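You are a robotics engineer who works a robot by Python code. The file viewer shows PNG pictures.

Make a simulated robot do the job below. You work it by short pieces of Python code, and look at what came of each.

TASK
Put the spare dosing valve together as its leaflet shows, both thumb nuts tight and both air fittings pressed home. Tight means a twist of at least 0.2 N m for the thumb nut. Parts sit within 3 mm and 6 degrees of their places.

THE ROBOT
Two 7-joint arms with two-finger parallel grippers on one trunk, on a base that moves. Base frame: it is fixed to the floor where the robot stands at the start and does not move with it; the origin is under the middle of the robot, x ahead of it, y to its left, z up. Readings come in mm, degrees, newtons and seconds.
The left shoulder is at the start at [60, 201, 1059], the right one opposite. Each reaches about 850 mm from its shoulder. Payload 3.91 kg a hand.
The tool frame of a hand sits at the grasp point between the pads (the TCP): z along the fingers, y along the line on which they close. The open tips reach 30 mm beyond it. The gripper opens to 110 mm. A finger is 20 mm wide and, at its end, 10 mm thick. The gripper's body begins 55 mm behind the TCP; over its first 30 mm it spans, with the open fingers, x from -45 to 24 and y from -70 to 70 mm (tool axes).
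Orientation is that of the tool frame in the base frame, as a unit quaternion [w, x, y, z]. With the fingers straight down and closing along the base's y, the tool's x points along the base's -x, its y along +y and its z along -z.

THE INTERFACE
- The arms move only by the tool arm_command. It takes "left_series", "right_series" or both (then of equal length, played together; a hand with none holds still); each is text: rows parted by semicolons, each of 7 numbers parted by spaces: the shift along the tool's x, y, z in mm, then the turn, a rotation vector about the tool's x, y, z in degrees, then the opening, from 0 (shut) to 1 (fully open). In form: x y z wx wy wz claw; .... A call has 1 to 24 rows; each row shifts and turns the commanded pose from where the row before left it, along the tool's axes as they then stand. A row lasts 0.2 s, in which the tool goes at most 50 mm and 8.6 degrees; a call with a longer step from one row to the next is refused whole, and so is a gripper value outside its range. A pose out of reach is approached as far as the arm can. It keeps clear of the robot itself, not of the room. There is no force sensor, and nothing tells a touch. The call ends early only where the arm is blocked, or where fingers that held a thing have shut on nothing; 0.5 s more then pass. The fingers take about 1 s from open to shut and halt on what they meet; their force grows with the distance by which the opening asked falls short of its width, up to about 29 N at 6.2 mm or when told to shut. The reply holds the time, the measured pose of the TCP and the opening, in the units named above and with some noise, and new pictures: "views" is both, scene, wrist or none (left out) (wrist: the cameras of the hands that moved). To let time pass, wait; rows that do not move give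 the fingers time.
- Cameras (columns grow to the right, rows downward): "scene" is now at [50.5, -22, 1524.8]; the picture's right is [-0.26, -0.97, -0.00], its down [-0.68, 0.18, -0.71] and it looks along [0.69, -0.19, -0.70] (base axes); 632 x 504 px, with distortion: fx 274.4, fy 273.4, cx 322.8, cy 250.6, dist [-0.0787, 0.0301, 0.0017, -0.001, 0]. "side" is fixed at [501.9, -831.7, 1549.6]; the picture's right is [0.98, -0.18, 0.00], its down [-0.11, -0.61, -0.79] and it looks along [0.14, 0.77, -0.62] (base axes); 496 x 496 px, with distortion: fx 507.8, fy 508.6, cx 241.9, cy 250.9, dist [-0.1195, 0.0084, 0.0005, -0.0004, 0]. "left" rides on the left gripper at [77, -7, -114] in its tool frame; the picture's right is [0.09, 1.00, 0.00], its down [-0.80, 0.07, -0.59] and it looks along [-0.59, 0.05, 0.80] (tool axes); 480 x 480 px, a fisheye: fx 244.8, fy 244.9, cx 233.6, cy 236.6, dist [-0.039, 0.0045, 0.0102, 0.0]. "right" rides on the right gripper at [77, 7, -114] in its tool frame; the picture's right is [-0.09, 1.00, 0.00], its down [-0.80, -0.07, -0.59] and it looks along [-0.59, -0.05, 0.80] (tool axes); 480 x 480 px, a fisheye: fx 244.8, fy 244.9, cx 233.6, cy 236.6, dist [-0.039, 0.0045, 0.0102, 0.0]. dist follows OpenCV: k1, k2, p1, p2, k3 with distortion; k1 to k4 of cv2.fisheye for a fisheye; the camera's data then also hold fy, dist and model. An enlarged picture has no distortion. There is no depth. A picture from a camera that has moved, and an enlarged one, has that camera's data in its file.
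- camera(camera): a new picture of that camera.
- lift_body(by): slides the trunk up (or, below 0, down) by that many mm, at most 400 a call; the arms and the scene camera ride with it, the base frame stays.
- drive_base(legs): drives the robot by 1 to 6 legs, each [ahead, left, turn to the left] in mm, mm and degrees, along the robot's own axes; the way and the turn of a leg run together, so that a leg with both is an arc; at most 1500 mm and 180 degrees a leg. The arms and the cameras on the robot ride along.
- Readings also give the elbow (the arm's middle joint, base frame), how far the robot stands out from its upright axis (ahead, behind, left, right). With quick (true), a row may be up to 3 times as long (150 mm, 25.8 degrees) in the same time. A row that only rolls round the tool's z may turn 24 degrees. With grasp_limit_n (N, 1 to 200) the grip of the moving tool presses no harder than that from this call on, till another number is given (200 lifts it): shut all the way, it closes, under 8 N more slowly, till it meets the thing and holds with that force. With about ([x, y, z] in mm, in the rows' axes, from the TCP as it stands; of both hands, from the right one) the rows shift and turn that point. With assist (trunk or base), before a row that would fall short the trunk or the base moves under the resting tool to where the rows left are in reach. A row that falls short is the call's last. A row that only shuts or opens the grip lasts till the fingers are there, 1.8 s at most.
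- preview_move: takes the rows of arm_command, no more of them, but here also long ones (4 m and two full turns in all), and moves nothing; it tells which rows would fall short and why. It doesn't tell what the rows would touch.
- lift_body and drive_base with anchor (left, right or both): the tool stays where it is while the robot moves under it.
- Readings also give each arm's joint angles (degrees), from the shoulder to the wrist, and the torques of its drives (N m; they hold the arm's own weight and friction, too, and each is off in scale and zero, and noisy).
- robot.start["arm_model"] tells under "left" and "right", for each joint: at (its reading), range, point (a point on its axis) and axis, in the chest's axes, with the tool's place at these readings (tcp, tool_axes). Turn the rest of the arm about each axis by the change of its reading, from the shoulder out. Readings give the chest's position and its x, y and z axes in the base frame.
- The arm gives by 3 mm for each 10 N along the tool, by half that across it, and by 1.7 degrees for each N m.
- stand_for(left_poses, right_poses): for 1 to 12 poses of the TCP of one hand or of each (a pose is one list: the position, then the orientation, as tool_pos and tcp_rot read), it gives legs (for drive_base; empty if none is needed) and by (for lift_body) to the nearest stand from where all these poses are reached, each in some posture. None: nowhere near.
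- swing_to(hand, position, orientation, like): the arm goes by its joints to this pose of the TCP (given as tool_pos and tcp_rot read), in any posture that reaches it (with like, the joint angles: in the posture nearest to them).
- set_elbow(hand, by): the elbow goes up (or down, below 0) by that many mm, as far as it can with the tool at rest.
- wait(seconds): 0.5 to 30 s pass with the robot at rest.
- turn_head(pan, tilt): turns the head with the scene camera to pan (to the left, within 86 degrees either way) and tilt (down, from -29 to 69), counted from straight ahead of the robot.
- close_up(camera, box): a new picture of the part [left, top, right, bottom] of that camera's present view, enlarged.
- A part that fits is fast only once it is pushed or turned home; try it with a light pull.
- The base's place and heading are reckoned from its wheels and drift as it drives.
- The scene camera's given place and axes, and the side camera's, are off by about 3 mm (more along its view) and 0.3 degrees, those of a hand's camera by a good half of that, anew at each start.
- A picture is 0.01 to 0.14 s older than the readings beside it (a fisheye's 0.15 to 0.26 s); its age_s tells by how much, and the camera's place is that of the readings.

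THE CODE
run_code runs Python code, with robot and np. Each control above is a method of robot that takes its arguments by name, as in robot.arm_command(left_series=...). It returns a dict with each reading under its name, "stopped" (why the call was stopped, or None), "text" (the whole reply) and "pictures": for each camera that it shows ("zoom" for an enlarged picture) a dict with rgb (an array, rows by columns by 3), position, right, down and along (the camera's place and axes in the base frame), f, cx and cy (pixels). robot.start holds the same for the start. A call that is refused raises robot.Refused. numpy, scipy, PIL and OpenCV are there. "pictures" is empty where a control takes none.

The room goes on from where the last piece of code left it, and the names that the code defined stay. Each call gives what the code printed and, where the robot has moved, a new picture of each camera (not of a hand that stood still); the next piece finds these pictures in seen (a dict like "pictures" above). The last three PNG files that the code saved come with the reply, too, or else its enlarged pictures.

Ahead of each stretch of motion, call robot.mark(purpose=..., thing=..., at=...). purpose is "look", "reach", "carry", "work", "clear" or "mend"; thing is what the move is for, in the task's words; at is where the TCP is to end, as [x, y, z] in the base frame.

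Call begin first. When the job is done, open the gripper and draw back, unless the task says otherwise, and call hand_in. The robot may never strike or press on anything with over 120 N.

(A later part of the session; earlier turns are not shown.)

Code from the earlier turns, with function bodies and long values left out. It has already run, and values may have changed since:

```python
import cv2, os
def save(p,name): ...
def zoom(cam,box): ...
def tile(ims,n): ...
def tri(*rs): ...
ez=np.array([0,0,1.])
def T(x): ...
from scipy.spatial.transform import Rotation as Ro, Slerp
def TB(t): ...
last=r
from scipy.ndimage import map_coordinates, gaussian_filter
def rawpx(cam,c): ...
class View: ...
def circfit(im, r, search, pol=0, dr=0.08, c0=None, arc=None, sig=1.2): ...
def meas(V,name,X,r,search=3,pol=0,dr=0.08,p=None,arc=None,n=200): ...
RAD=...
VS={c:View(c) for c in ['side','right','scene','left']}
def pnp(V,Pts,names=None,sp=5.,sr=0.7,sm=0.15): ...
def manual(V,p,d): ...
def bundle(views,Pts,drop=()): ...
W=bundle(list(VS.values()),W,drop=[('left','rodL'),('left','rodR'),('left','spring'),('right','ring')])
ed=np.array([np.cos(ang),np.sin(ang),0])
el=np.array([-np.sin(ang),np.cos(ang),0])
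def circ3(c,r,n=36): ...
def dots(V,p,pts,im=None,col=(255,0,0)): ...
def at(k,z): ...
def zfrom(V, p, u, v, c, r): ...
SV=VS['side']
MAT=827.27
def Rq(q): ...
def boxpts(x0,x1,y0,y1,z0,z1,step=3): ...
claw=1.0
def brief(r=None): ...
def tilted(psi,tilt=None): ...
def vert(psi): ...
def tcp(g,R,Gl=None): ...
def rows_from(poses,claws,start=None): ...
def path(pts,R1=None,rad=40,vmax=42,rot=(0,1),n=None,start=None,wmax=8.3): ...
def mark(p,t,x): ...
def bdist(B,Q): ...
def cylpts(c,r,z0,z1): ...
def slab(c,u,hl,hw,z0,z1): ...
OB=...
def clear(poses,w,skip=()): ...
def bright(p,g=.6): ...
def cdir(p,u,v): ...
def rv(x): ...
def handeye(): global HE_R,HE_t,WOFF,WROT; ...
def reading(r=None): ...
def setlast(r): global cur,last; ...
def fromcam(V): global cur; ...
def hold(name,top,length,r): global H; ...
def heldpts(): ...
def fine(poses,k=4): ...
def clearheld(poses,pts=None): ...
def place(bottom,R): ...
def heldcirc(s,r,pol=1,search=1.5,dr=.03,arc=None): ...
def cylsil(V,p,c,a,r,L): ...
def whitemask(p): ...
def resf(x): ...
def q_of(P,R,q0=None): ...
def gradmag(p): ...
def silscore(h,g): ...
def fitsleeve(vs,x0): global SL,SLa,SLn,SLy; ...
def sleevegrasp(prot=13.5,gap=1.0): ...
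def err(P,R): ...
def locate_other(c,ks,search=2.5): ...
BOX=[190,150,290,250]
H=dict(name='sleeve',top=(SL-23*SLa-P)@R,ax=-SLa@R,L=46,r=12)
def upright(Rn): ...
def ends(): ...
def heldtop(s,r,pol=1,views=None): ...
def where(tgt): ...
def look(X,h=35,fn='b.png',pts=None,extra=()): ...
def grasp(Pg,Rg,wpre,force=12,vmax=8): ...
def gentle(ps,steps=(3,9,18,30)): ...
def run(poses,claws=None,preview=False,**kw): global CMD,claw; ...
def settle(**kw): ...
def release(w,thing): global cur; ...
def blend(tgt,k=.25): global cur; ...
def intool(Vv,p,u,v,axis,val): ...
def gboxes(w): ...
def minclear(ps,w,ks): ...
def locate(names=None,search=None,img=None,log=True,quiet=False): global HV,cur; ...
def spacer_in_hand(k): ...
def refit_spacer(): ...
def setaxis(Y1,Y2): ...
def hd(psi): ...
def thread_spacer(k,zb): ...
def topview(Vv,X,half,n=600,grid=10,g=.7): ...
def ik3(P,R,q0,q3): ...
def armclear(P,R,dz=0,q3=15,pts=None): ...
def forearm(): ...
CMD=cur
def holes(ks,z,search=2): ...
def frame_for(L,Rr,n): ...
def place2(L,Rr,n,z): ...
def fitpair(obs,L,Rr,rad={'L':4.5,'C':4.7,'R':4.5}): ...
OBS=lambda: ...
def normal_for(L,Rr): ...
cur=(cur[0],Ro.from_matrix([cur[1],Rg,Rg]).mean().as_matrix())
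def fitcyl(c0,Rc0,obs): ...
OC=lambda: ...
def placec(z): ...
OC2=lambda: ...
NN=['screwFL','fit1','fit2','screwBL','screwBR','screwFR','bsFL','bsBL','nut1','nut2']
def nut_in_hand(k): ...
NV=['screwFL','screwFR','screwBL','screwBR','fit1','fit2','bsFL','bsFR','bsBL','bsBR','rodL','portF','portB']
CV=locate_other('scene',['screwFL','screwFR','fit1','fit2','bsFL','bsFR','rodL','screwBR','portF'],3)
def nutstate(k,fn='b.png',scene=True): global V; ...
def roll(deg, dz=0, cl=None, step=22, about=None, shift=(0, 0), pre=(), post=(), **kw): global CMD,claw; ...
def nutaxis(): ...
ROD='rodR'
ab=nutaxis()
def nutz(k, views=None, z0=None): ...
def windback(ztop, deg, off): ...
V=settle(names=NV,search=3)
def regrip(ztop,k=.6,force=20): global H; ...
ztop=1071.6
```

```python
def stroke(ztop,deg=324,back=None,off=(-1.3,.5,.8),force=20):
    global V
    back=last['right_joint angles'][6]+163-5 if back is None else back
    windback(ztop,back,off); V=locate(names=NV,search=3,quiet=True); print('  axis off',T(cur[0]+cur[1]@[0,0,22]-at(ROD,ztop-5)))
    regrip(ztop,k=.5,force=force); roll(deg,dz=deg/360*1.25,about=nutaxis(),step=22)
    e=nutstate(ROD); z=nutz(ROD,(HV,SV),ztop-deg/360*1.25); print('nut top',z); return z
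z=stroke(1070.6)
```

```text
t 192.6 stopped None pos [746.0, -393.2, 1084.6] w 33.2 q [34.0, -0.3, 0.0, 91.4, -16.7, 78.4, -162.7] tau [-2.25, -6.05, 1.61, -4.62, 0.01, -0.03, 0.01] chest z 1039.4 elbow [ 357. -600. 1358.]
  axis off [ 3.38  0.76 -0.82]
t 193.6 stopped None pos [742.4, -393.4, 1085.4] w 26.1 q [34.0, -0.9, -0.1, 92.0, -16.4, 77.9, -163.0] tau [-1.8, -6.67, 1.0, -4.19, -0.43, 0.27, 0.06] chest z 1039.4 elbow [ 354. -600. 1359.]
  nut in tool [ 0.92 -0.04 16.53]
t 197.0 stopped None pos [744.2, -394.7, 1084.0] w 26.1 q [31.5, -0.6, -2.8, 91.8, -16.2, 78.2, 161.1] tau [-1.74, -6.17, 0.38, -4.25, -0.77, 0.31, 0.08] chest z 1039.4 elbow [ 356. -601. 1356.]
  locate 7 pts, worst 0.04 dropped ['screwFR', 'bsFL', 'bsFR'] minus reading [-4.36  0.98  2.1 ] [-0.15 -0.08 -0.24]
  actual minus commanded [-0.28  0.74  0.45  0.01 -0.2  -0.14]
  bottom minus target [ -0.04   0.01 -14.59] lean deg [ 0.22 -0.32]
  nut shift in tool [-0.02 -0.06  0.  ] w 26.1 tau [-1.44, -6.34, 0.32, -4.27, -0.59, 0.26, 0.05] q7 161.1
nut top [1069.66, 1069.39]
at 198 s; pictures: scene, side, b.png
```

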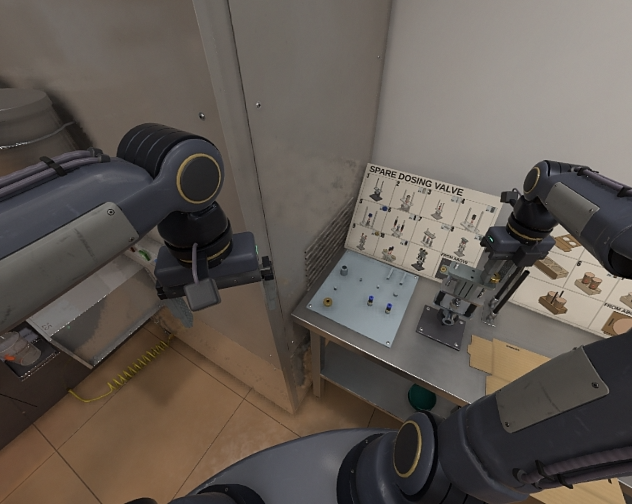

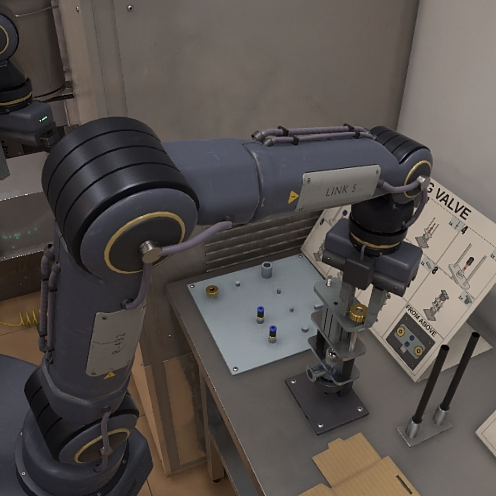

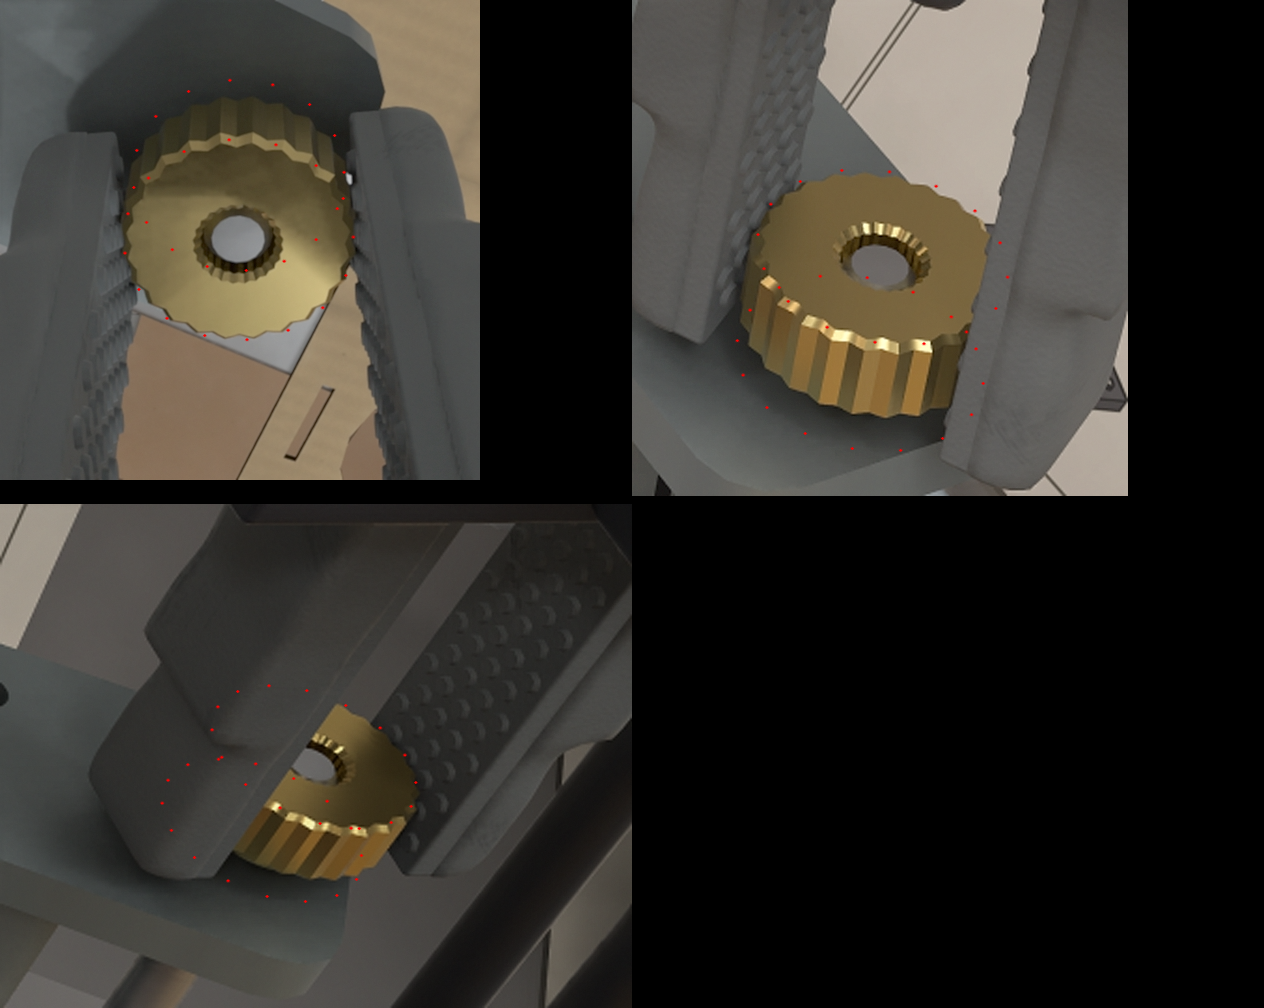

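```python
def stroke(ztop,deg=324,back=None,off=(-.9,.5,.6),force=20):
    global V
    back=last['right_joint angles'][6]+163-5 if back is None else back
    windback(ztop,back,off); V=settle(names=NV,search=3,quiet=True); print('  axis off',T(cur[0]+cur[1]@[0,0,22]-at(ROD,ztop-5)))
    regrip(ztop,k=.6,force=force); roll(deg,dz=deg/360*1.25,about=nutaxis(),step=22)
    e=nutstate(ROD); z=nutz(ROD,(HV,SV),ztop-deg/360*1.25); print('nut top',z); return z
z=stroke(1069.45,deg=280); refn=zoom('right',BOX)
ab=nutaxis()
while last['right_joint torques'][6]<.16 and last['right_joint angles'][6]<145:
    roll(22,dz=.07,about=ab)
e=nutstate(ROD); print(nutz(ROD,(HV,SV),1068.3)); save(tile([refn,zoom('right',BOX)],2),'a.png')
```

```text
t 201.6 stopped None pos [743.9, -394.5, 1084.7] w 33.4 q [26.7, -0.5, -7.2, 91.9, -16.7, 78.0, -162.8] tau [-2.85, -6.16, 2.38, -4.11, -0.14, 0.01, 0.06] chest z 1039.4 elbow [ 356. -601. 1356.]
  actual minus commanded [-1.34  0.89 -0.03 -0.27 -0.34  0.04]
  axis off [-0.66  0.44 -0.63]
t 203.1 stopped None pos [745.3, -392.7, 1084.9] w 25.6 q [26.8, -0.3, -7.2, 91.6, -16.6, 78.2, -162.8] tau [-2.01, -5.2, 1.12, -4.08, -0.33, -0.13, 0.06] chest z 1039.4 elbow [ 354. -601. 1358.]
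  nut in tool [-0.24 -0.04 16.58]
t 206.2 stopped None pos [744.5, -392.0, 1082.8] w 25.5 q [25.9, -0.5, -8.3, 92.0, -16.3, 77.7, 117.3] tau [-1.65, -5.98, 0.57, -4.69, -0.5, 0.25, 0.06] chest z 1039.4 elbow [ 351. -599. 1357.]
  locate 8 pts, worst 0.04 dropped ['bsFL', 'bsFR'] minus reading [-4.43 -0.53  2.25] [-0.13 -0.01 -0.14]
  actual minus commanded [-0.86  0.9   0.17  0.14 -0.51 -0.33]
  bottom minus target [  0.07   0.63 -15.68] lean deg [ 0.12 -1.21]
  nut shift in tool [ 0.23 -0.01  0.  ] w 25.5 tau [-1.58, -6.05, 0.56, -4.44, -0.49, 0.17, 0.04] q7 117.3
nut top [1067.46, 1068.46]
t 207.3 stopped None pos [744.8, -392.0, 1082.7] w 25.5 q [25.8, -0.4, -8.2, 91.9, -16.5, 77.8, 139.3] tau [-1.53, -6.19, 0.41, -3.79, -0.29, 0.28, 0.1] chest z 1039.4 elbow [ 355. -597. 1357.]
t 208.0 stopped None pos [745.0, -392.2, 1082.7] w 25.5 q [25.8, -0.6, -8.3, 92.0, -16.4, 77.6, 161.2] tau [-1.6, -6.02, 0.48, -4.3, -0.43, 0.23, 0.07] chest z 1039.4 elbow [ 356. -598. 1356.]
  locate 9 pts, worst 0.05 dropped ['screwFR', 'bsFL', 'bsFR'] minus reading [-4.48 -0.52  2.18] [-0.07  0.1  -0.16]
  actual minus commanded [-0.91  0.9   0.15  0.08 -0.61 -0.16]
  bottom minus target [  0.4    0.34 -15.86] lean deg [-0.36 -0.76]
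  nut shift in tool [ 0.21 -0.01 -0.  ] w 25.5 tau [-1.65, -6.13, 0.58, -4.23, -0.46, 0.2, 0.04] q7 161.2
[1068.5, 1068.24]
at 208 s; pictures: scene, side, b.png, a.png
```

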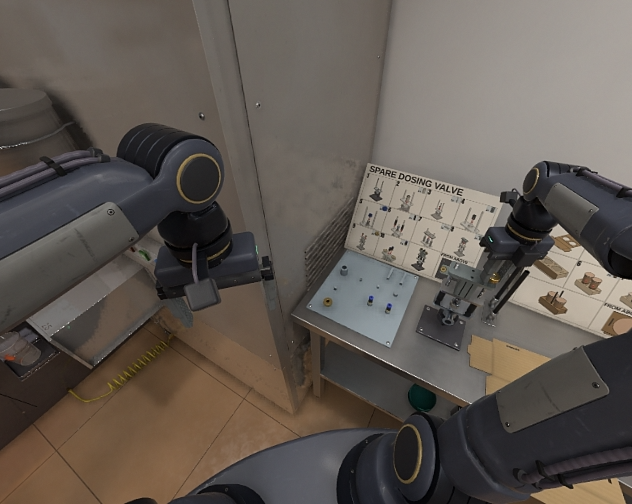

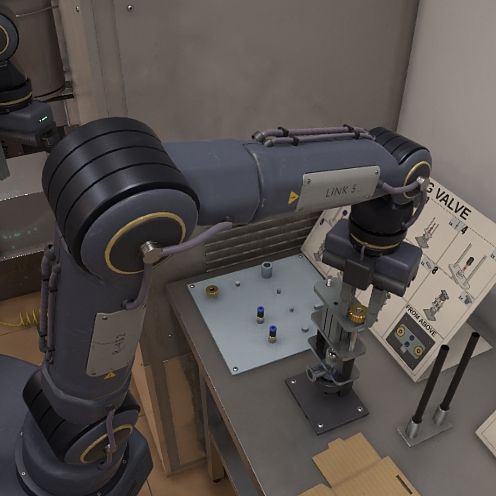

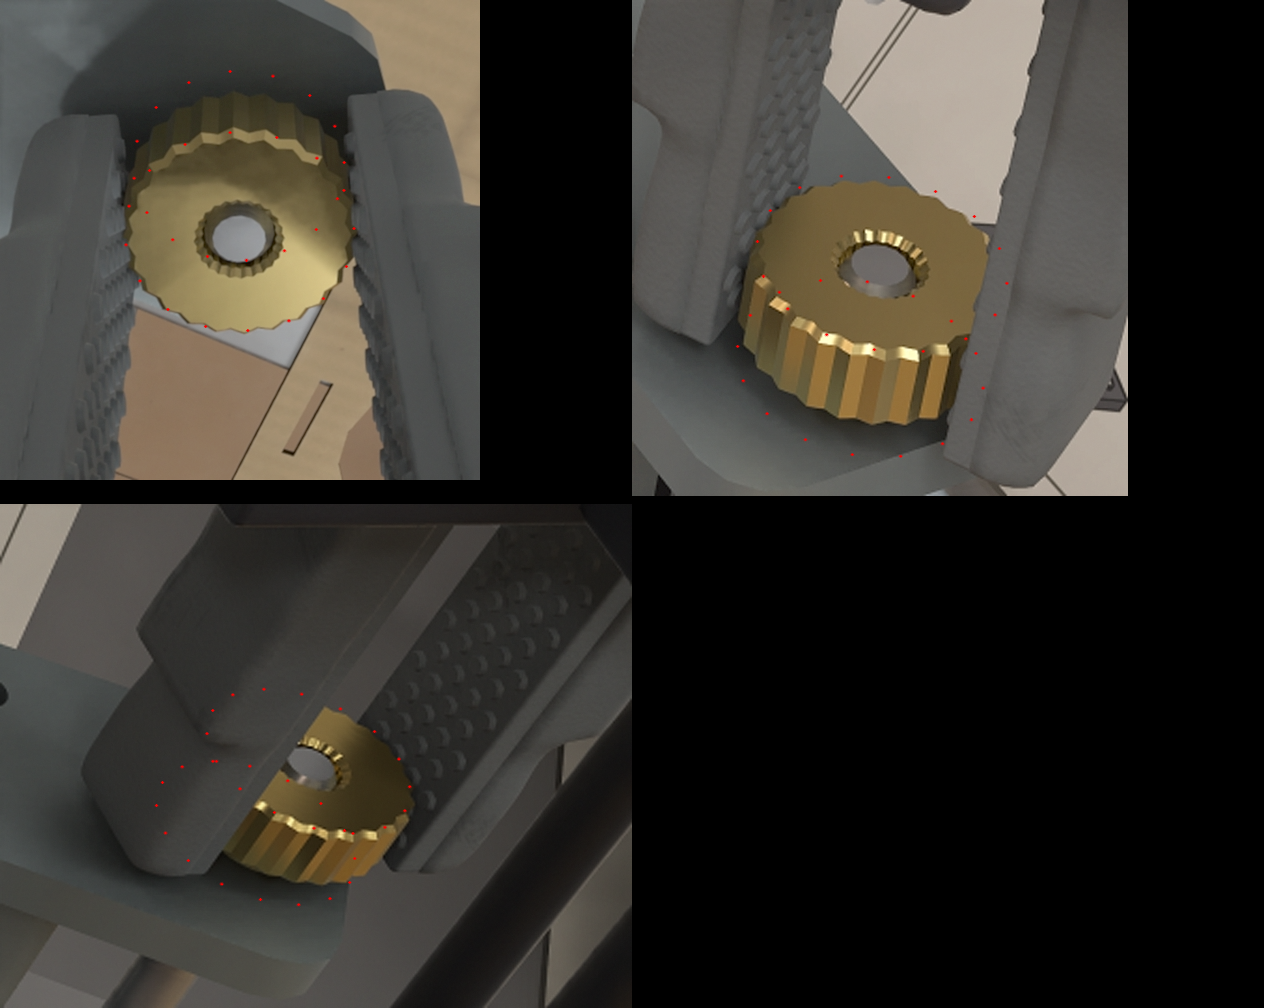

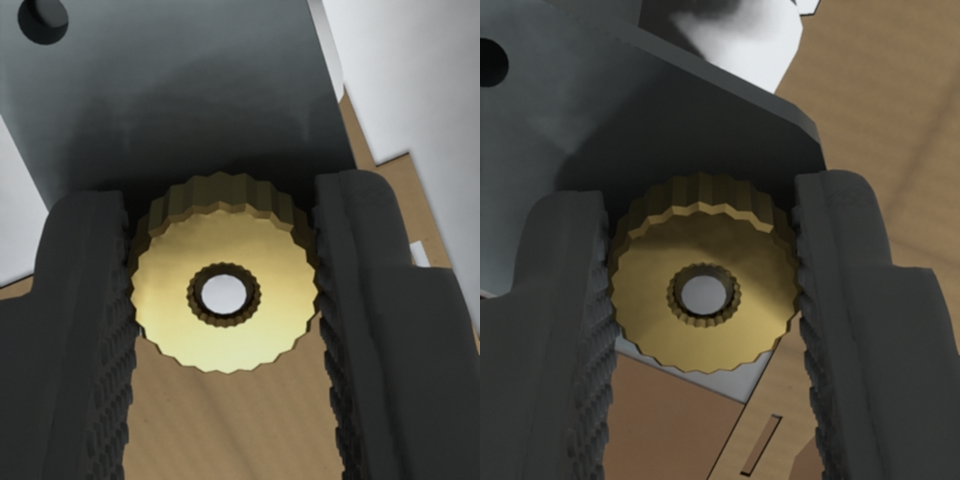

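```python
ztop=1068.3; windback(ztop,275,(-1.1,.6,.1)); V=settle(names=NV,search=3,quiet=True); print('  axis off',T(cur[0]+cur[1]@[0,0,22]-at(ROD,ztop-5)))
regrip(ztop,k=.6,force=22); ab=nutaxis(); ims=[zoom('right',BOX)]
while last['right_joint torques'][6]<.16 and last['right_joint angles'][6]<145:
    roll(20,dz=.07,about=ab)
e=nutstate(ROD); print(nutz(ROD,(HV,SV),1068.1)); save(tile(ims+[zoom('right',BOX)],2),'a.png')
```

```text
t 212.4 stopped None pos [744.1, -392.5, 1082.5] w 32.7 q [22.8, -0.5, -11.1, 92.0, -16.7, 77.9, -118.9] tau [-2.68, -5.88, 2.07, -4.29, -0.13, -0.1, 0.05] chest z 1039.4 elbow [ 356. -598. 1356.]
  actual minus commanded [-1.53  0.77 -0.35 -0.1  -0.37  0.11]
  axis off [-0.64  0.28 -0.45]
t 213.9 stopped None pos [745.1, -392.4, 1084.7] w 26.1 q [22.9, -0.3, -11.2, 91.7, -16.5, 78.0, -119.0] tau [-2.1, -5.53, 1.3, -4.9, -0.32, -0.1, 0.03] chest z 1039.4 elbow [ 356. -603. 1356.]
  nut in tool [-0.28  0.   16.82]
t 214.5 stopped None pos [744.9, -392.6, 1084.6] w 26.1 q [23.0, -0.4, -11.3, 91.8, -16.3, 77.8, -98.9] tau [-2.13, -5.69, 1.21, -5.15, -0.37, -0.16, 0.06] chest z 1039.4 elbow [ 356. -603. 1356.]
t 215.2 stopped None pos [744.9, -392.7, 1084.5] w 26.1 q [23.0, -0.4, -11.4, 91.8, -16.2, 77.9, -79.3] tau [-2.07, -5.57, 1.27, -5.11, -0.42, -0.22, 0.09] chest z 1039.4 elbow [ 356. -603. 1356.]
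t 215.9 stopped None pos [744.7, -392.6, 1084.5] w 26.1 q [22.8, -0.4, -11.2, 91.9, -16.7, 78.0, -58.7] tau [-2.19, -5.63, 1.53, -5.06, -0.17, -0.57, 0.11] chest z 1039.4 elbow [ 356. -603. 1356.]
t 216.5 stopped None pos [744.6, -392.6, 1084.4] w 26.1 q [22.8, -0.3, -11.3, 91.8, -16.6, 77.9, -38.7] tau [-2.48, -5.26, 1.76, -5.58, -0.26, -0.55, 0.09] chest z 1039.4 elbow [ 356. -603. 1356.]
t 217.3 stopped None pos [744.2, -394.5, 1084.2] w 26.1 q [22.7, -0.3, -11.4, 91.8, -16.6, 78.1, -18.5] tau [-3.06, -5.1, 2.75, -5.12, 0.05, -0.41, 0.08] chest z 1039.4 elbow [ 356. -603. 1356.]
t 217.8 stopped None pos [744.2, -394.5, 1084.1] w 26.1 q [22.7, -0.2, -11.5, 91.7, -16.3, 78.1, 0.9] tau [-2.29, -4.92, 1.46, -4.83, -0.28, -0.58, 0.09] chest z 1038.4 elbow [ 358. -600. 1356.]
t 218.6 stopped None pos [744.1, -394.4, 1084.0] w 26.1 q [22.6, -0.5, -11.5, 92.0, -16.5, 77.8, 21.2] tau [-1.88, -5.81, 1.18, -4.73, -0.45, -0.25, 0.1] chest z 1038.4 elbow [ 354. -599. 1357.]
t 219.1 stopped None pos [744.1, -394.3, 1083.9] w 26.1 q [22.7, -0.5, -11.6, 92.1, -16.3, 77.6, 40.9] tau [-1.96, -6.08, 1.22, -4.92, -0.43, -0.23, 0.1] chest z 1038.4 elbow [ 353. -600. 1357.]
t 219.8 stopped None pos [744.2, -394.2, 1083.8] w 26.1 q [22.6, -0.4, -11.5, 92.0, -16.6, 77.7, 61.2] tau [-1.93, -4.82, 1.07, -4.41, -0.23, -0.13, 0.1] chest z 1038.4 elbow [ 355. -599. 1358.]
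t 220.4 stopped None pos [744.2, -394.2, 1083.7] w 26.2 q [22.6, -0.5, -11.5, 92.1, -16.4, 77.5, 81.2] tau [-1.82, -4.76, 0.87, -4.27, -0.27, -0.05, 0.11] chest z 1038.4 elbow [ 354. -599. 1355.]
t 221.0 stopped None pos [743.7, -392.1, 1082.9] w 26.2 q [22.5, -0.4, -11.5, 92.0, -16.5, 77.8, 101.2] tau [-2.7, -5.33, 2.09, -4.39, -0.09, 0.06, 0.11] chest z 1038.2 elbow [ 355. -601. 1357.]
t 221.6 stopped None pos [743.9, -392.2, 1082.9] w 25.2 q [22.6, -0.4, -11.6, 92.0, -16.3, 77.6, 121.0] tau [-1.94, -5.5, 1.2, -4.94, -0.09, -0.08, 0.17] chest z 1038.2 elbow [ 355. -601. 1357.]
  locate 6 pts, worst 0.09 dropped ['bsFL', 'bsFR', 'rodL'] minus reading [-4.34  0.39  1.88] [-0.29 -0.06 -0.23]
  actual minus commanded [-1.77  1.59  0.42 -0.1  -0.64  0.02]
  bottom minus target [ -0.6    1.33 -16.19] lean deg [ 0.36 -1.07]
  nut shift in tool [ 0.11 -0.1   0.  ] w 25.2 tau [-2.13, -5.93, 1.45, -4.63, -0.29, -0.31, 0.09] q7 121.0
[1066.48, 1067.58]
at 222 s; pictures: scene, right, side, b.png, a.png
```

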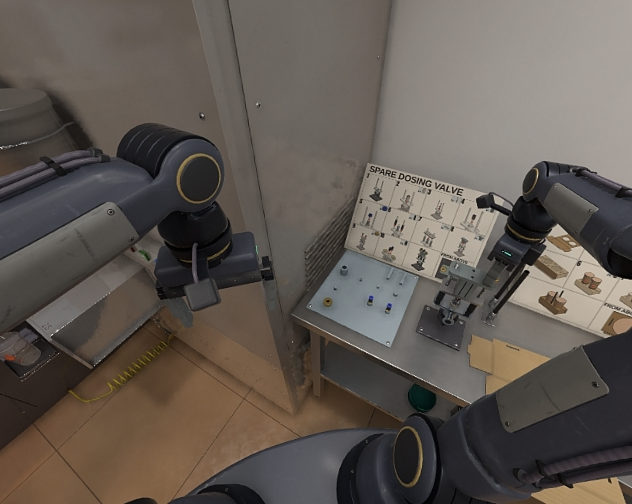

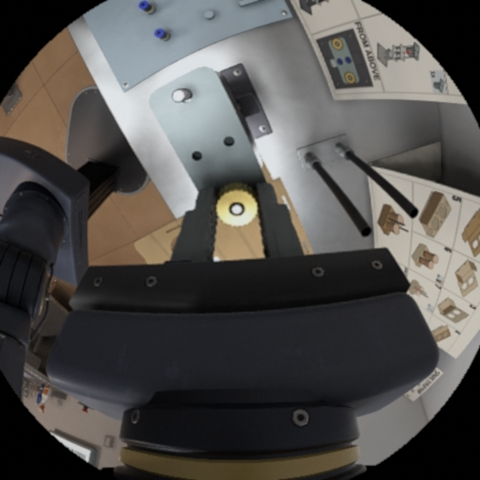

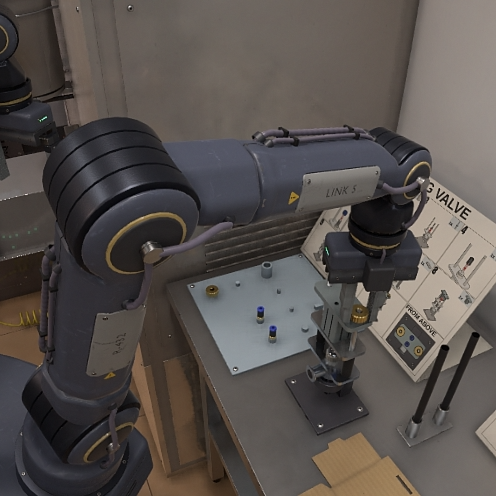

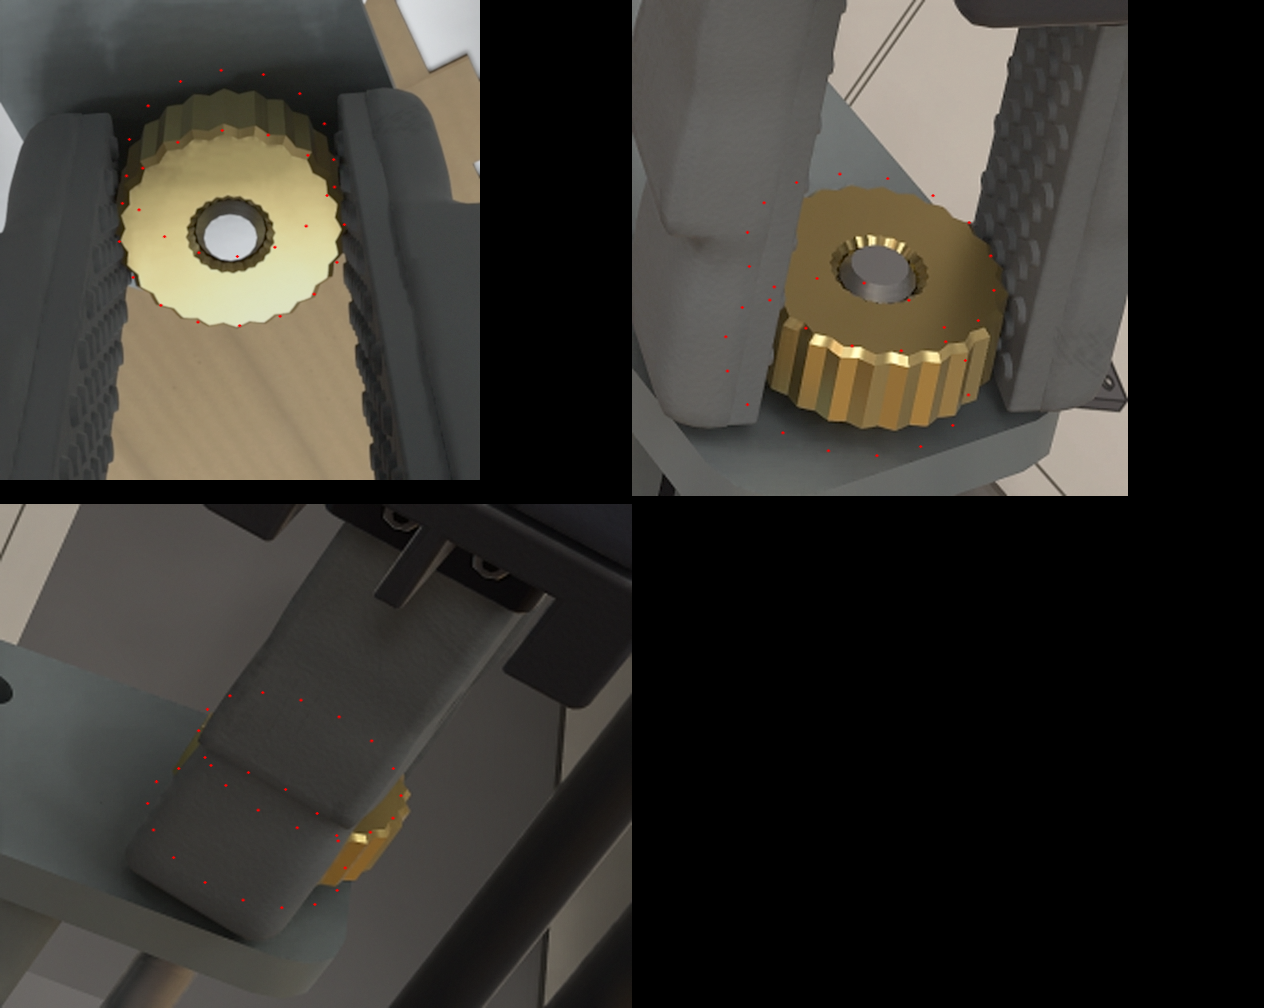

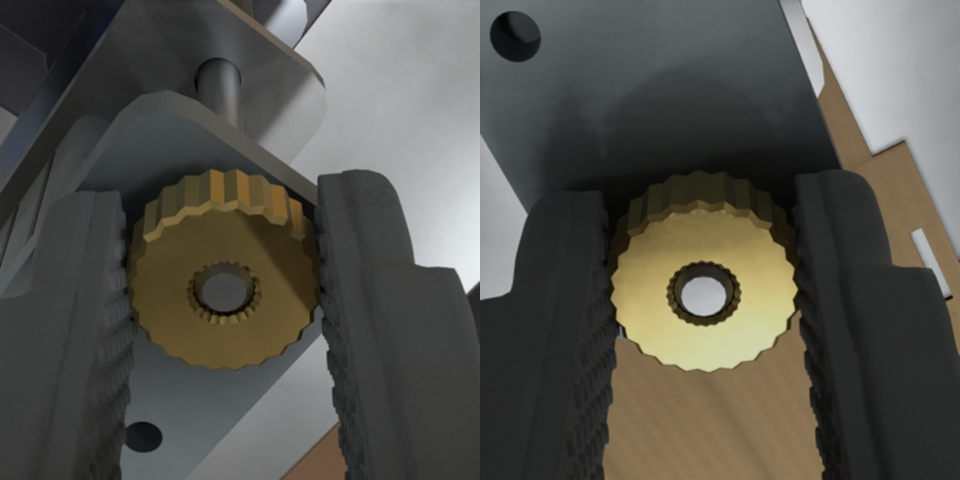

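```python
def teeth(Vv,k,z):
    # phase of the knurl (24 teeth) in the room, degrees clockwise, modulo 15
    X=at(k,z); p=Vv.shot(X,19); I=cv2.GaussianBlur(p['rgb'].astype(np.float32),(0,0),.8); a=np.radians(np.arange(0,360,.5))
    S=0
    for r in (12.1,12.3,12.5):
        uv=Vv.px(p,X+r*np.stack([np.cos(a),np.sin(a),0*a],1)); c=np.stack([map_coordinates(I[...,j],[uv[:,1],uv[:,0]],order=1) for j in range(3)],1)
        uv=Vv.px(p,X+11*np.stack([np.cos(a),np.sin(a),0*a],1)); c0=np.stack([map_coordinates(I[...,j],[uv[:,1],uv[:,0]],order=1) for j in range(3)],1)
        S=S+np.minimum(np.linalg.norm(c-c0,axis=1),20)
    F=np.fft.rfft(S); n=20+np.abs(F[20:29]).argmax(); return int(n),round(float(np.degrees(np.angle(F[24]))/24%15),1)
def nudge(d,**kw):
    global CMD
    r=robot.arm_command(right_series='0 0 0 0 0 %.2f 0'%d,**kw); setlast(r); CMD=(CMD[0],CMD[1]@rv([0,0,d]))
    print('turn',d,'q7',r['right_joint angles'][6],'tau7',r['right_joint torques'][6],'w',r['right_grip_width'],'teeth',teeth(SV,ROD,ZN),r['stopped']); return r['right_joint torques'][6]
ZN=1067.55; print(teeth(SV,ROD,ZN))
t=nudge(2,grasp_limit_n=200)
for i in range(9):
    if t>.42: break
    t=nudge(2)
save(SV.shot(at(ROD,ZN),22),'a.png')
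```

```text
(24, 1.1)
turn 2 q7 122.8 tau7 0.13 w 25.5 teeth (24, 2.8) None
turn 2 q7 124.6 tau7 0.09 w 25.5 teeth (24, 4.2) None
turn 2 q7 126.3 tau7 0.13 w 25.5 teeth (24, 6.4) None
turn 2 q7 128.6 tau7 0.1 w 25.5 teeth (24, 8.5) None
turn 2 q7 130.4 tau7 0.11 w 25.5 teeth (24, 10.1) None
turn 2 q7 132.5 tau7 0.15 w 25.5 teeth (24, 12.0) None
turn 2 q7 135.0 tau7 0.14 w 25.5 teeth (24, 14.3) None
turn 2 q7 136.7 tau7 0.09 w 25.5 teeth (24, 1.0) None
turn 2 q7 138.8 tau7 0.14 w 25.5 teeth (24, 3.2) None
turn 2 q7 140.8 tau7 0.16 w 25.5 teeth (24, 5.2) None
at 227 s; pictures: scene, right, side, a.png
```

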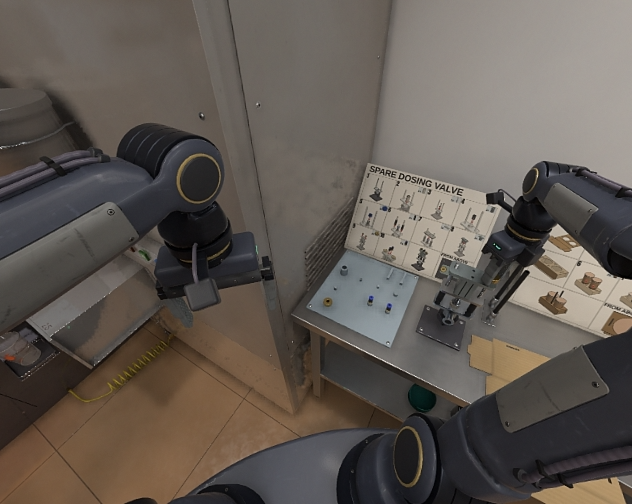

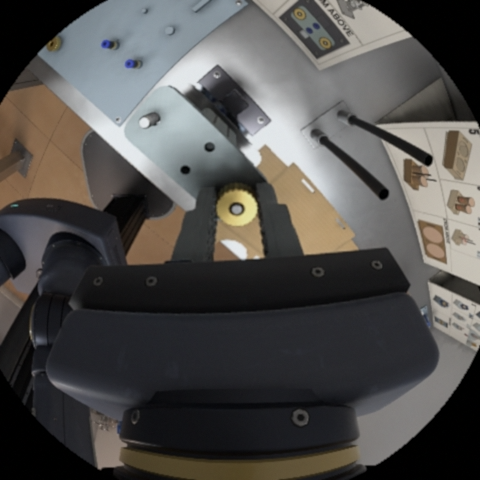

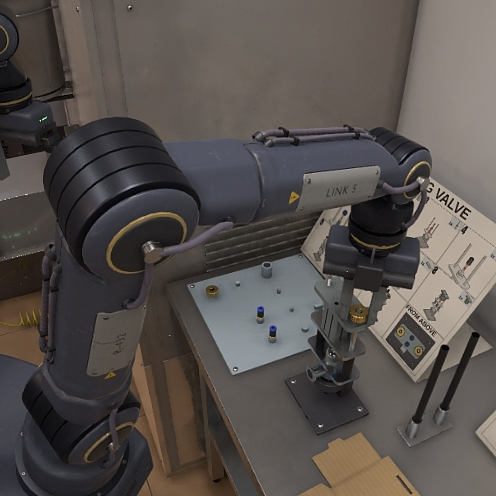

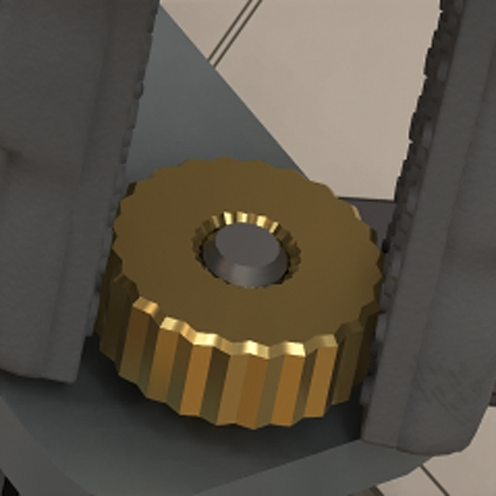

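```python
NV2=[k for k in NV if not k.startswith('port')]+['rodR']
V=locate(names=NV2,search=3,img='a.png')
for k in ('portF','portB','rodL','rodR'):
    rs=[]
    for Vv in (SV,V):
        Y,rr,sc,im=meas(Vv,'x',W[k],RAD[k][0],search=2,pol=RAD[k][1],dr=.02); rs.append((Vv.o,Vv.obs.pop('x')@Vv.R)); print(k,Vv.cam,T(Y-W[k]),round(rr,2))
    Z,e=tri(*rs); print('   ',T(Z-W[k]),e)
print(nutz(ROD,(HV,SV),1067.5)); P,R=cur; print('tip height',(P+R@[0,0,30])[2]-1052.1,T(np.degrees(R[:,2])))
LV=View('left'); LV.o=LV.o0+(VS['left'].o-VS['left'].o0); LV.R=LV.R0@VS['left'].R0.T@VS['left'].R
save(tile([bright(SV.shot(at('bore',1010),75),.8),bright(CV.shot(at('bore',1010),65),.8),bright(zoom('left',[0,100,70,170]),.8)],3),'b.png')
```

```text
locate 3 pts, worst 0.0 dropped ['fit2', 'bsFL', 'bsFR', 'fit1', 'bsBL', 'rodR'] minus reading [-4.24 -0.54  1.56] [-0.1  -0.06  0.65]
portF side [ 0.88 -0.57  0.  ] 3.35
portF right [ 0.32 -0.76  0.  ] 3.32
    [ 0.57 -0.79  0.38] [0.11, 0.11]
portB side [ 0.76 -0.89  0.  ] 3.18
portB right [ 0.45 -0.83  0.  ] 3.32
    [ 0.58 -0.9   0.13] [0.13, 0.13]
rodL side [ 0.02 -0.    0.  ] 2.96
rodL right [0.   0.01 0.  ] 3.01
    [ 0.01 -0.    0.01] [0.01, 0.01]
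rodR side [-0.02 -0.01  0.  ] 2.97
rodR right [-0.62 -0.12  0.  ] 3.02
    [-0.36 -0.12  0.29] [0.19, 0.19]
[1067.76, 1067.47]
tip height 2.2572875621631283 [ -0.4    0.46 -57.29]
at 227 s; pictures: a.png, b.png
```

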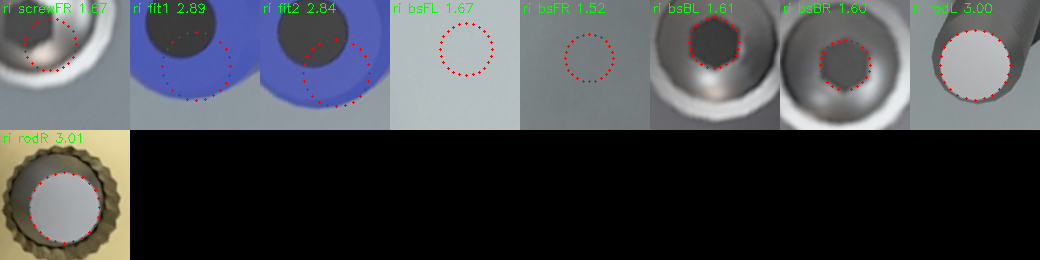

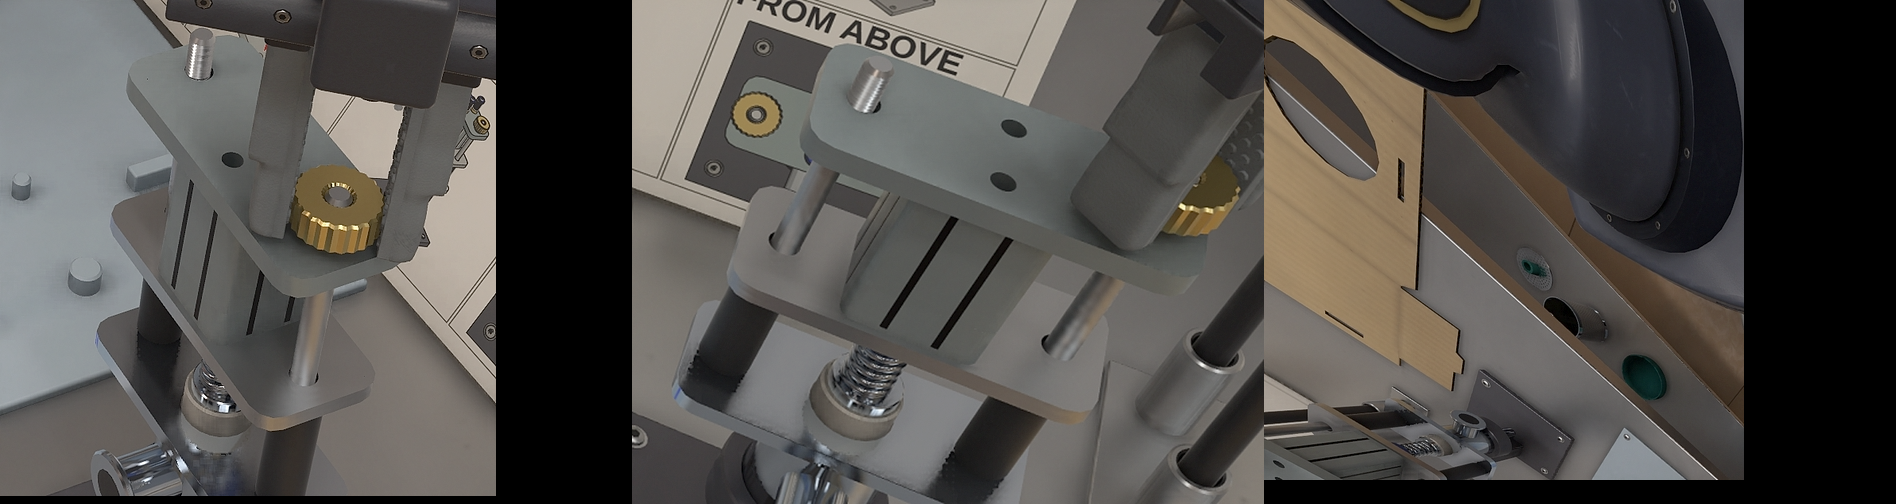

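```python
def psi_of(R): x=T(R[:,0]); return np.degrees(np.arctan2(x[1],x[0]))
def rollpath(pts,Rg,turn,rot=(.2,.8),vmax=32,rad=35):
    # vertical tool: pure rolls on the way, the small rest of the turn in the last rows
    P,R=cur; ps=path(pts,R,rad=rad,vmax=vmax); n=len(ps); i0=int(round(n*rot[0])); m=max(int(round(n*(rot[1]-rot[0]))),int(np.ceil(abs(turn)/22.5))+1)
    if i0+m+2>n: n=i0+m+2; ps=path(pts,R,rad=rad,vmax=vmax,n=n)
    w=np.ones(m); w[0]=w[-1]=.5; fr=np.r_[np.zeros(i0),np.cumsum(w)/w.sum()]; Re=R@rv([0,0,turn]); d=Ro.from_matrix(Re.T@Rg).as_rotvec(); assert np.degrees(np.linalg.norm(d))<6
    return [(p,R@rv([0,0,turn*fr[i]]) if i<len(fr) else Re@Ro.from_rotvec(d*(i-len(fr)+1)/(n-len(fr))).as_matrix()) for i,(p,_) in enumerate(ps)]
setlast(last); V=locate(names=['fit1','fit2','screwFR','screwBR','bsBL','bsBR','rodL','rodR'],search=3,log=False)
OB['nutR']=cylpts('rodR',13.3,1052,1068.2); P,R=cur
Rg=tilted(-30,0); Pg=at('nut1',MAT+3+30); turn=-((-30-psi_of(R))%360); print(turn)
ps_=rollpath([P+[0,0,45],P+[0,0,42]+140*el-50*ed,Pg+[0,0,130]-45*el,Pg+[0,0,60],Pg+[0,0,20]],Rg,turn,rot=(.12,.75))
clear(fine(ps_),40); print([round(float(bdist(gboxes(40),(OB['wall']-P_)@R_).min())) for P_,R_ in ps_]); print([round(float(bdist(gboxes(40),(np.vstack([OB['nutR'],OB['rodL'],OB['head']])-P_)@R_).min())) for P_,R_ in ps_]); run(ps_,preview=True)
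```

```text
locate 3 pts, worst 0.01 dropped ['fit1', 'screwFR', 'bsBL', 'rodR'] minus reading [-4.86 -0.71  2.13] [ 0.06 -0.23 -0.01]
-278.34018951844973
  clearance {'head': 5.1, 'nutR': 6.1, 'wall': 9.1, 'nut1': 9.2, 'rodR': 15.0, 'mat': 23.0}
[342, 340, 307, 271, 240, 220, 214, 205, 182, 149, 126, 114, 97, 62, 38, 24, 12, 10, 9]
[6, 19, 31, 32, 30, 50, 57, 61, 76, 94, 107, 123, 111, 120, 144, 173, 185, 187, 188]
19 every row is in reach
at 227 s; pictures: scene, side, 1633_zoom.png, 1634_zoom.png, 1635_zoom.png
```

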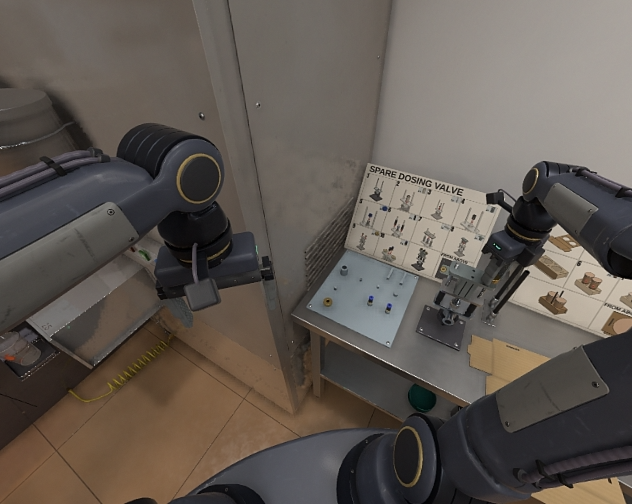

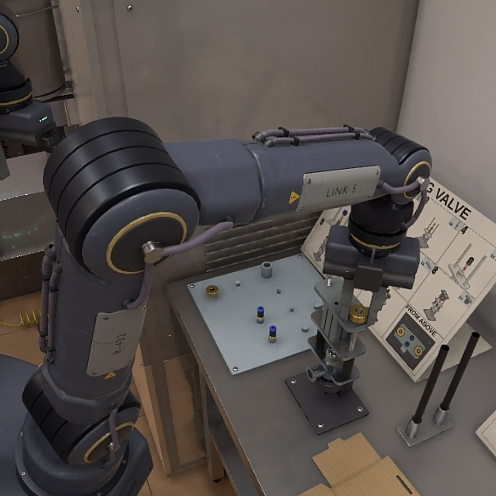

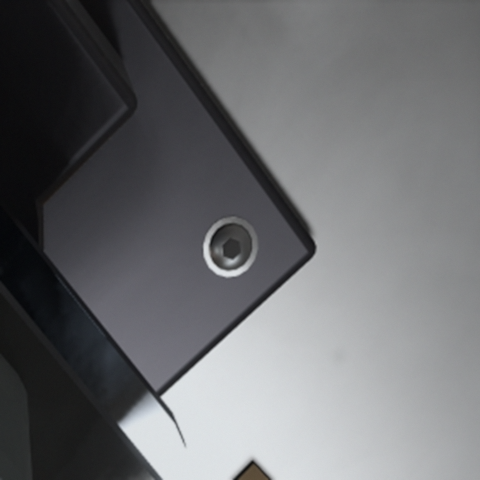

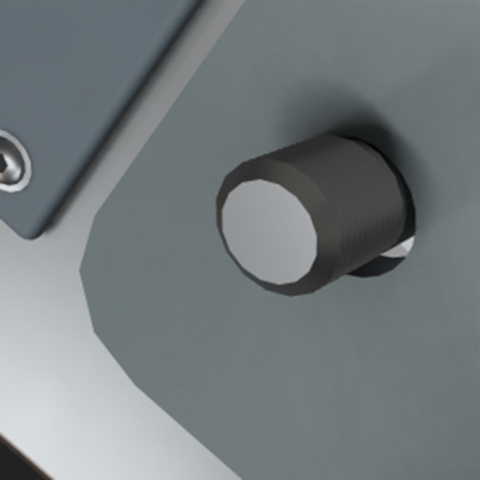

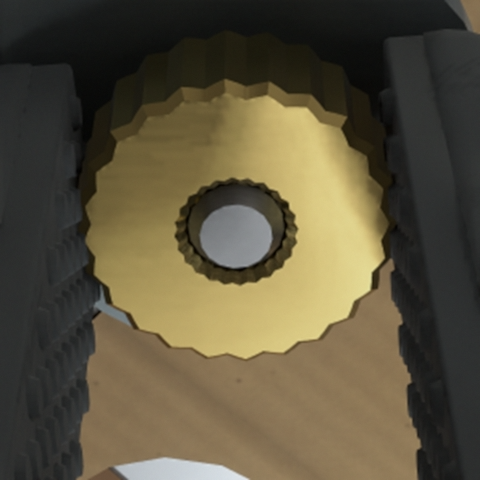

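```python
def fromcmd(dp=(-1.2,.6,.2),dr=(0,-.33,-.05)):
    global cur
    cur=(CMD[0]+TB(dp),rv(TB(dr))@CMD[1])
fromcmd(); P,R=cur
Rg=tilted(-60,0); turn=-((-60-psi_of(R))%360)
ps_=rollpath([P+[0,0,48],P+[0,0,44]+140*el-50*ed,Pg+[0,0,130]-45*el,Pg+[0,0,60],Pg+[0,0,20]],Rg,turn,rot=(.16,.75))
clear(fine(ps_),40); assert minclear(ps_,40,['wall'])>7
release(40,'thumb nut'); mark('reach','thumb nut',Pg); run(ps_)
NN=['screwFL','fit1','fit2','screwBL','screwBR','screwFR','bsFL','bsBL','nut1']
V=settle(names=NN,search=4,img='a.png'); err(*ps_[-1])
CV=locate_other('scene',['screwFR','fit1','fit2','bsFL','rodL','rodR','screwBR'],3)
c,Rc_,ims=fitcyl(at('bore',1052.3),np.eye(3),[(SV,'cylF',1),(SV,'cylB',1),(CV,'cylF',1),(CV,'cylB',1)]); print(nutz('rodR',(SV,),1067.5),teeth(SV,'rodR',1067.5))
save(tile([bright(V.shot(W['nut1'],25)),SV.shot(at('bore',1020),70)],2),'b.png')
```

```text
clearance {'head': 4.7, 'nutR': 6.5, 'nut1': 9.2, 'wall': 10.6, 'rodR': 15.6, 'mat': 23.0}
t 227.7 stopped None pos [744.3, -394.1, 1083.0] w 40.3 q [22.6, -0.5, -11.7, 92.0, -16.4, 77.8, 140.8] tau [-2.47, -5.49, 2.03, -4.47, -0.02, 0.0, 0.03] chest z 1038.3 elbow [ 353. -600. 1355.]
Traceback (most recent call last):
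  File "code98", line 9, in <module>
    release(40,'thumb nut'); mark('reach','thumb nut',Pg); run(ps_)
                                                           ~~~^^^^^
  File "code48", line 11, in run
    r=robot.arm_command(right_series='; '.join(rows[i:i+24]),**kw); setlast(r); claw=claws[min(i+23,len(rows)-1)]
Refused: row 4 steps farther than a row can; nothing moved
at 228 s; pictures: scene, right, side
```

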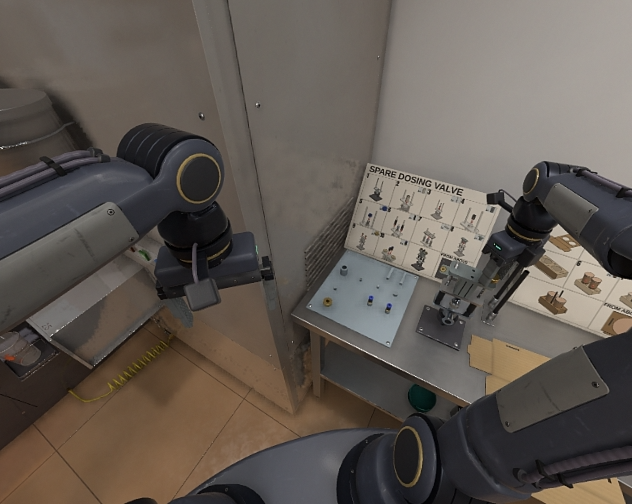

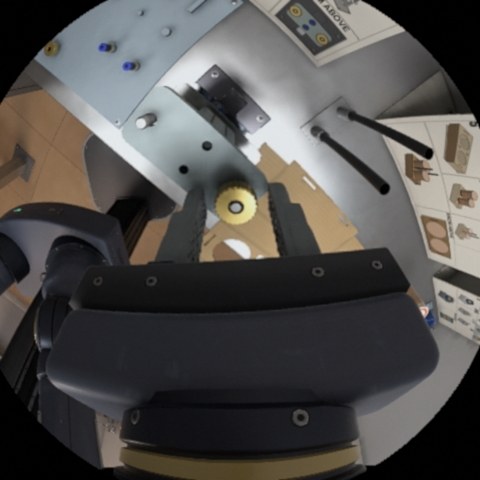

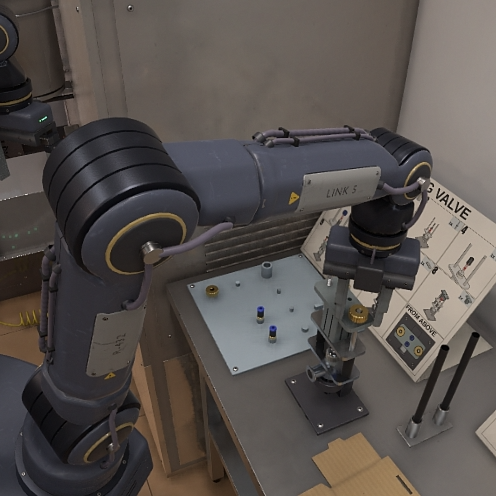

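```python
CMD=(P-TB((-1.2,.6,.2)),rv(TB((0,-.33,-.05))).T@R)
def run(poses,claws=None,preview=False,**kw):
    global claw,CMD
    if claws is None: claws=claw
    if np.isscalar(claws): claws=[claws]*len(poses)
    rows=rows_from(poses,claws)
    if preview: print(len(rows),robot.preview_move(right_series='; '.join(rows[:24]))['text']); return
    P,R=cur; new=(CMD[0]+CMD[1]@R.T@(poses[-1][0]-P),CMD[1]@R.T@poses[-1][1])
    for i in range(0,len(rows),24):
        r=robot.arm_command(right_series='; '.join(rows[i:i+24]),**kw); setlast(r); claw=claws[min(i+23,len(rows)-1)]
        if r['stopped']: print(r['text']); new=cur; break
    CMD=new; brief()
    return r
V=settle(names=['fit1','fit2','screwFR','screwBR','bsBL','bsBR','rodL','rodR'],search=5); P,R=cur
def turnpath(pts,Rg,turn,rot=(.1,.9),**kw):
    # like path, for a roll of any size
    P,R=cur; k=170/abs(turn); Rs=R@rv([0,0,turn*k]); ps=path(pts,Rs,rot=rot,wmax=8.3*k,**kw); d=Ro.from_matrix((R@rv([0,0,turn])).T@Rg).as_rotvec(); out=[]
    for p,r in ps:
        f=np.degrees(Ro.from_matrix(R.T@r).as_rotvec()[2])/(turn*k); out.append((p,R@rv([0,0,turn*f])@Ro.from_rotvec(d*f).as_matrix()))
    return out
Rg=tilted(-110,0); turn=-((-110-psi_of(R))%360)
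ps_=turnpath([P+[0,0,48],P+[0,0,44]+140*el-50*ed,Pg+[0,0,130]-50*el,Pg+[0,0,60]-8*el,Pg+[0,0,20]],Rg,turn,rot=(.04,.85),rad=35,vmax=34)
clear(fine(ps_),40); print(len(ps_),[round(float(bdist(np.delete(gboxes(40),[8,9],0),(OB['wall']-P_)@R_).min())) for P_,R_ in ps_]); assert minclear(ps_,40,['wall'])>7
mark('reach','thumb nut',Pg); run(ps_)
NN=['screwFL','fit1','fit2','screwBL','screwBR','screwFR','bsFL','bsBL','nut1']
V=settle(names=NN,search=4,img='a.png'); err(*ps_[-1])
CV=locate_other('scene',['screwFR','fit1','fit2','bsFL','rodL','rodR','screwBR'],3)
c,Rc_,ims=fitcyl(at('bore',1052.3),np.eye(3),[(SV,'cylF',1),(SV,'cylB',1),(CV,'cylF',1),(CV,'cylB',1)]); print(nutz('rodR',(SV,),1067.5),teeth(SV,'rodR',1067.5))
save(tile([bright(V.shot(W['nut1'],25)),SV.shot(at('bore',1020),70)],2),'b.png')
```

```text
locate 7 pts, worst 0.03 dropped [] minus reading [-4.23 -0.15  1.27] [-0.02 -0.02 -0.31]
  actual minus commanded [-1.47 -0.52  0.01 -0.03 -0.31  0.16]
  clearance {'head': 4.8, 'nutR': 6.5, 'nut1': 9.3, 'wall': 15.6, 'rodR': 15.7, 'mat': 23.0}
29 [343, 339, 324, 303, 285, 269, 250, 233, 218, 205, 195, 187, 183, 182, 177, 165, 154, 140, 125, 111, 99, 88, 79, 73, 68, 57, 41, 35, 33]
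t 234.9 stopped None pos [586.8, -65.4, 876.9] w 40.3 q [7.0, 43.4, 19.8, 94.2, -41.9, 55.6, 10.5] tau [-5.15, -10.67, 4.31, -2.43, -0.08, -0.09, 0.08] chest z 1039.4 elbow [ 519. -434. 1257.]
  locate 2 pts, worst 0.0 dropped [] minus reading [-3.13  0.47  1.71] [ 0.1   0.1  -0.32]
  actual minus commanded [ 0.73  0.4  -2.14 -0.19 -0.23 -0.17]
  pose error [ 2.09  1.29 -1.46] [-0.16  0.08 -0.34]
scene [-0.08 -2.47 -2.01  0.22 -0.06  0.01] {'screwFR': 0.05, 'fit1': 0.15, 'fit2': 0.14, 'bsFL': 0.22, 'rodL': 0.2, 'rodR': 0.81, 'screwBR': 0.03}
  cyl top centre [   0.81    0.39 1051.27] rot [ 0.05  0.92 -1.6 ] res [0.48 0.17 1.11 0.16]
[1067.49] (24, 5.4)
at 235 s; pictures: scene, right, side, a.png, b.png
```

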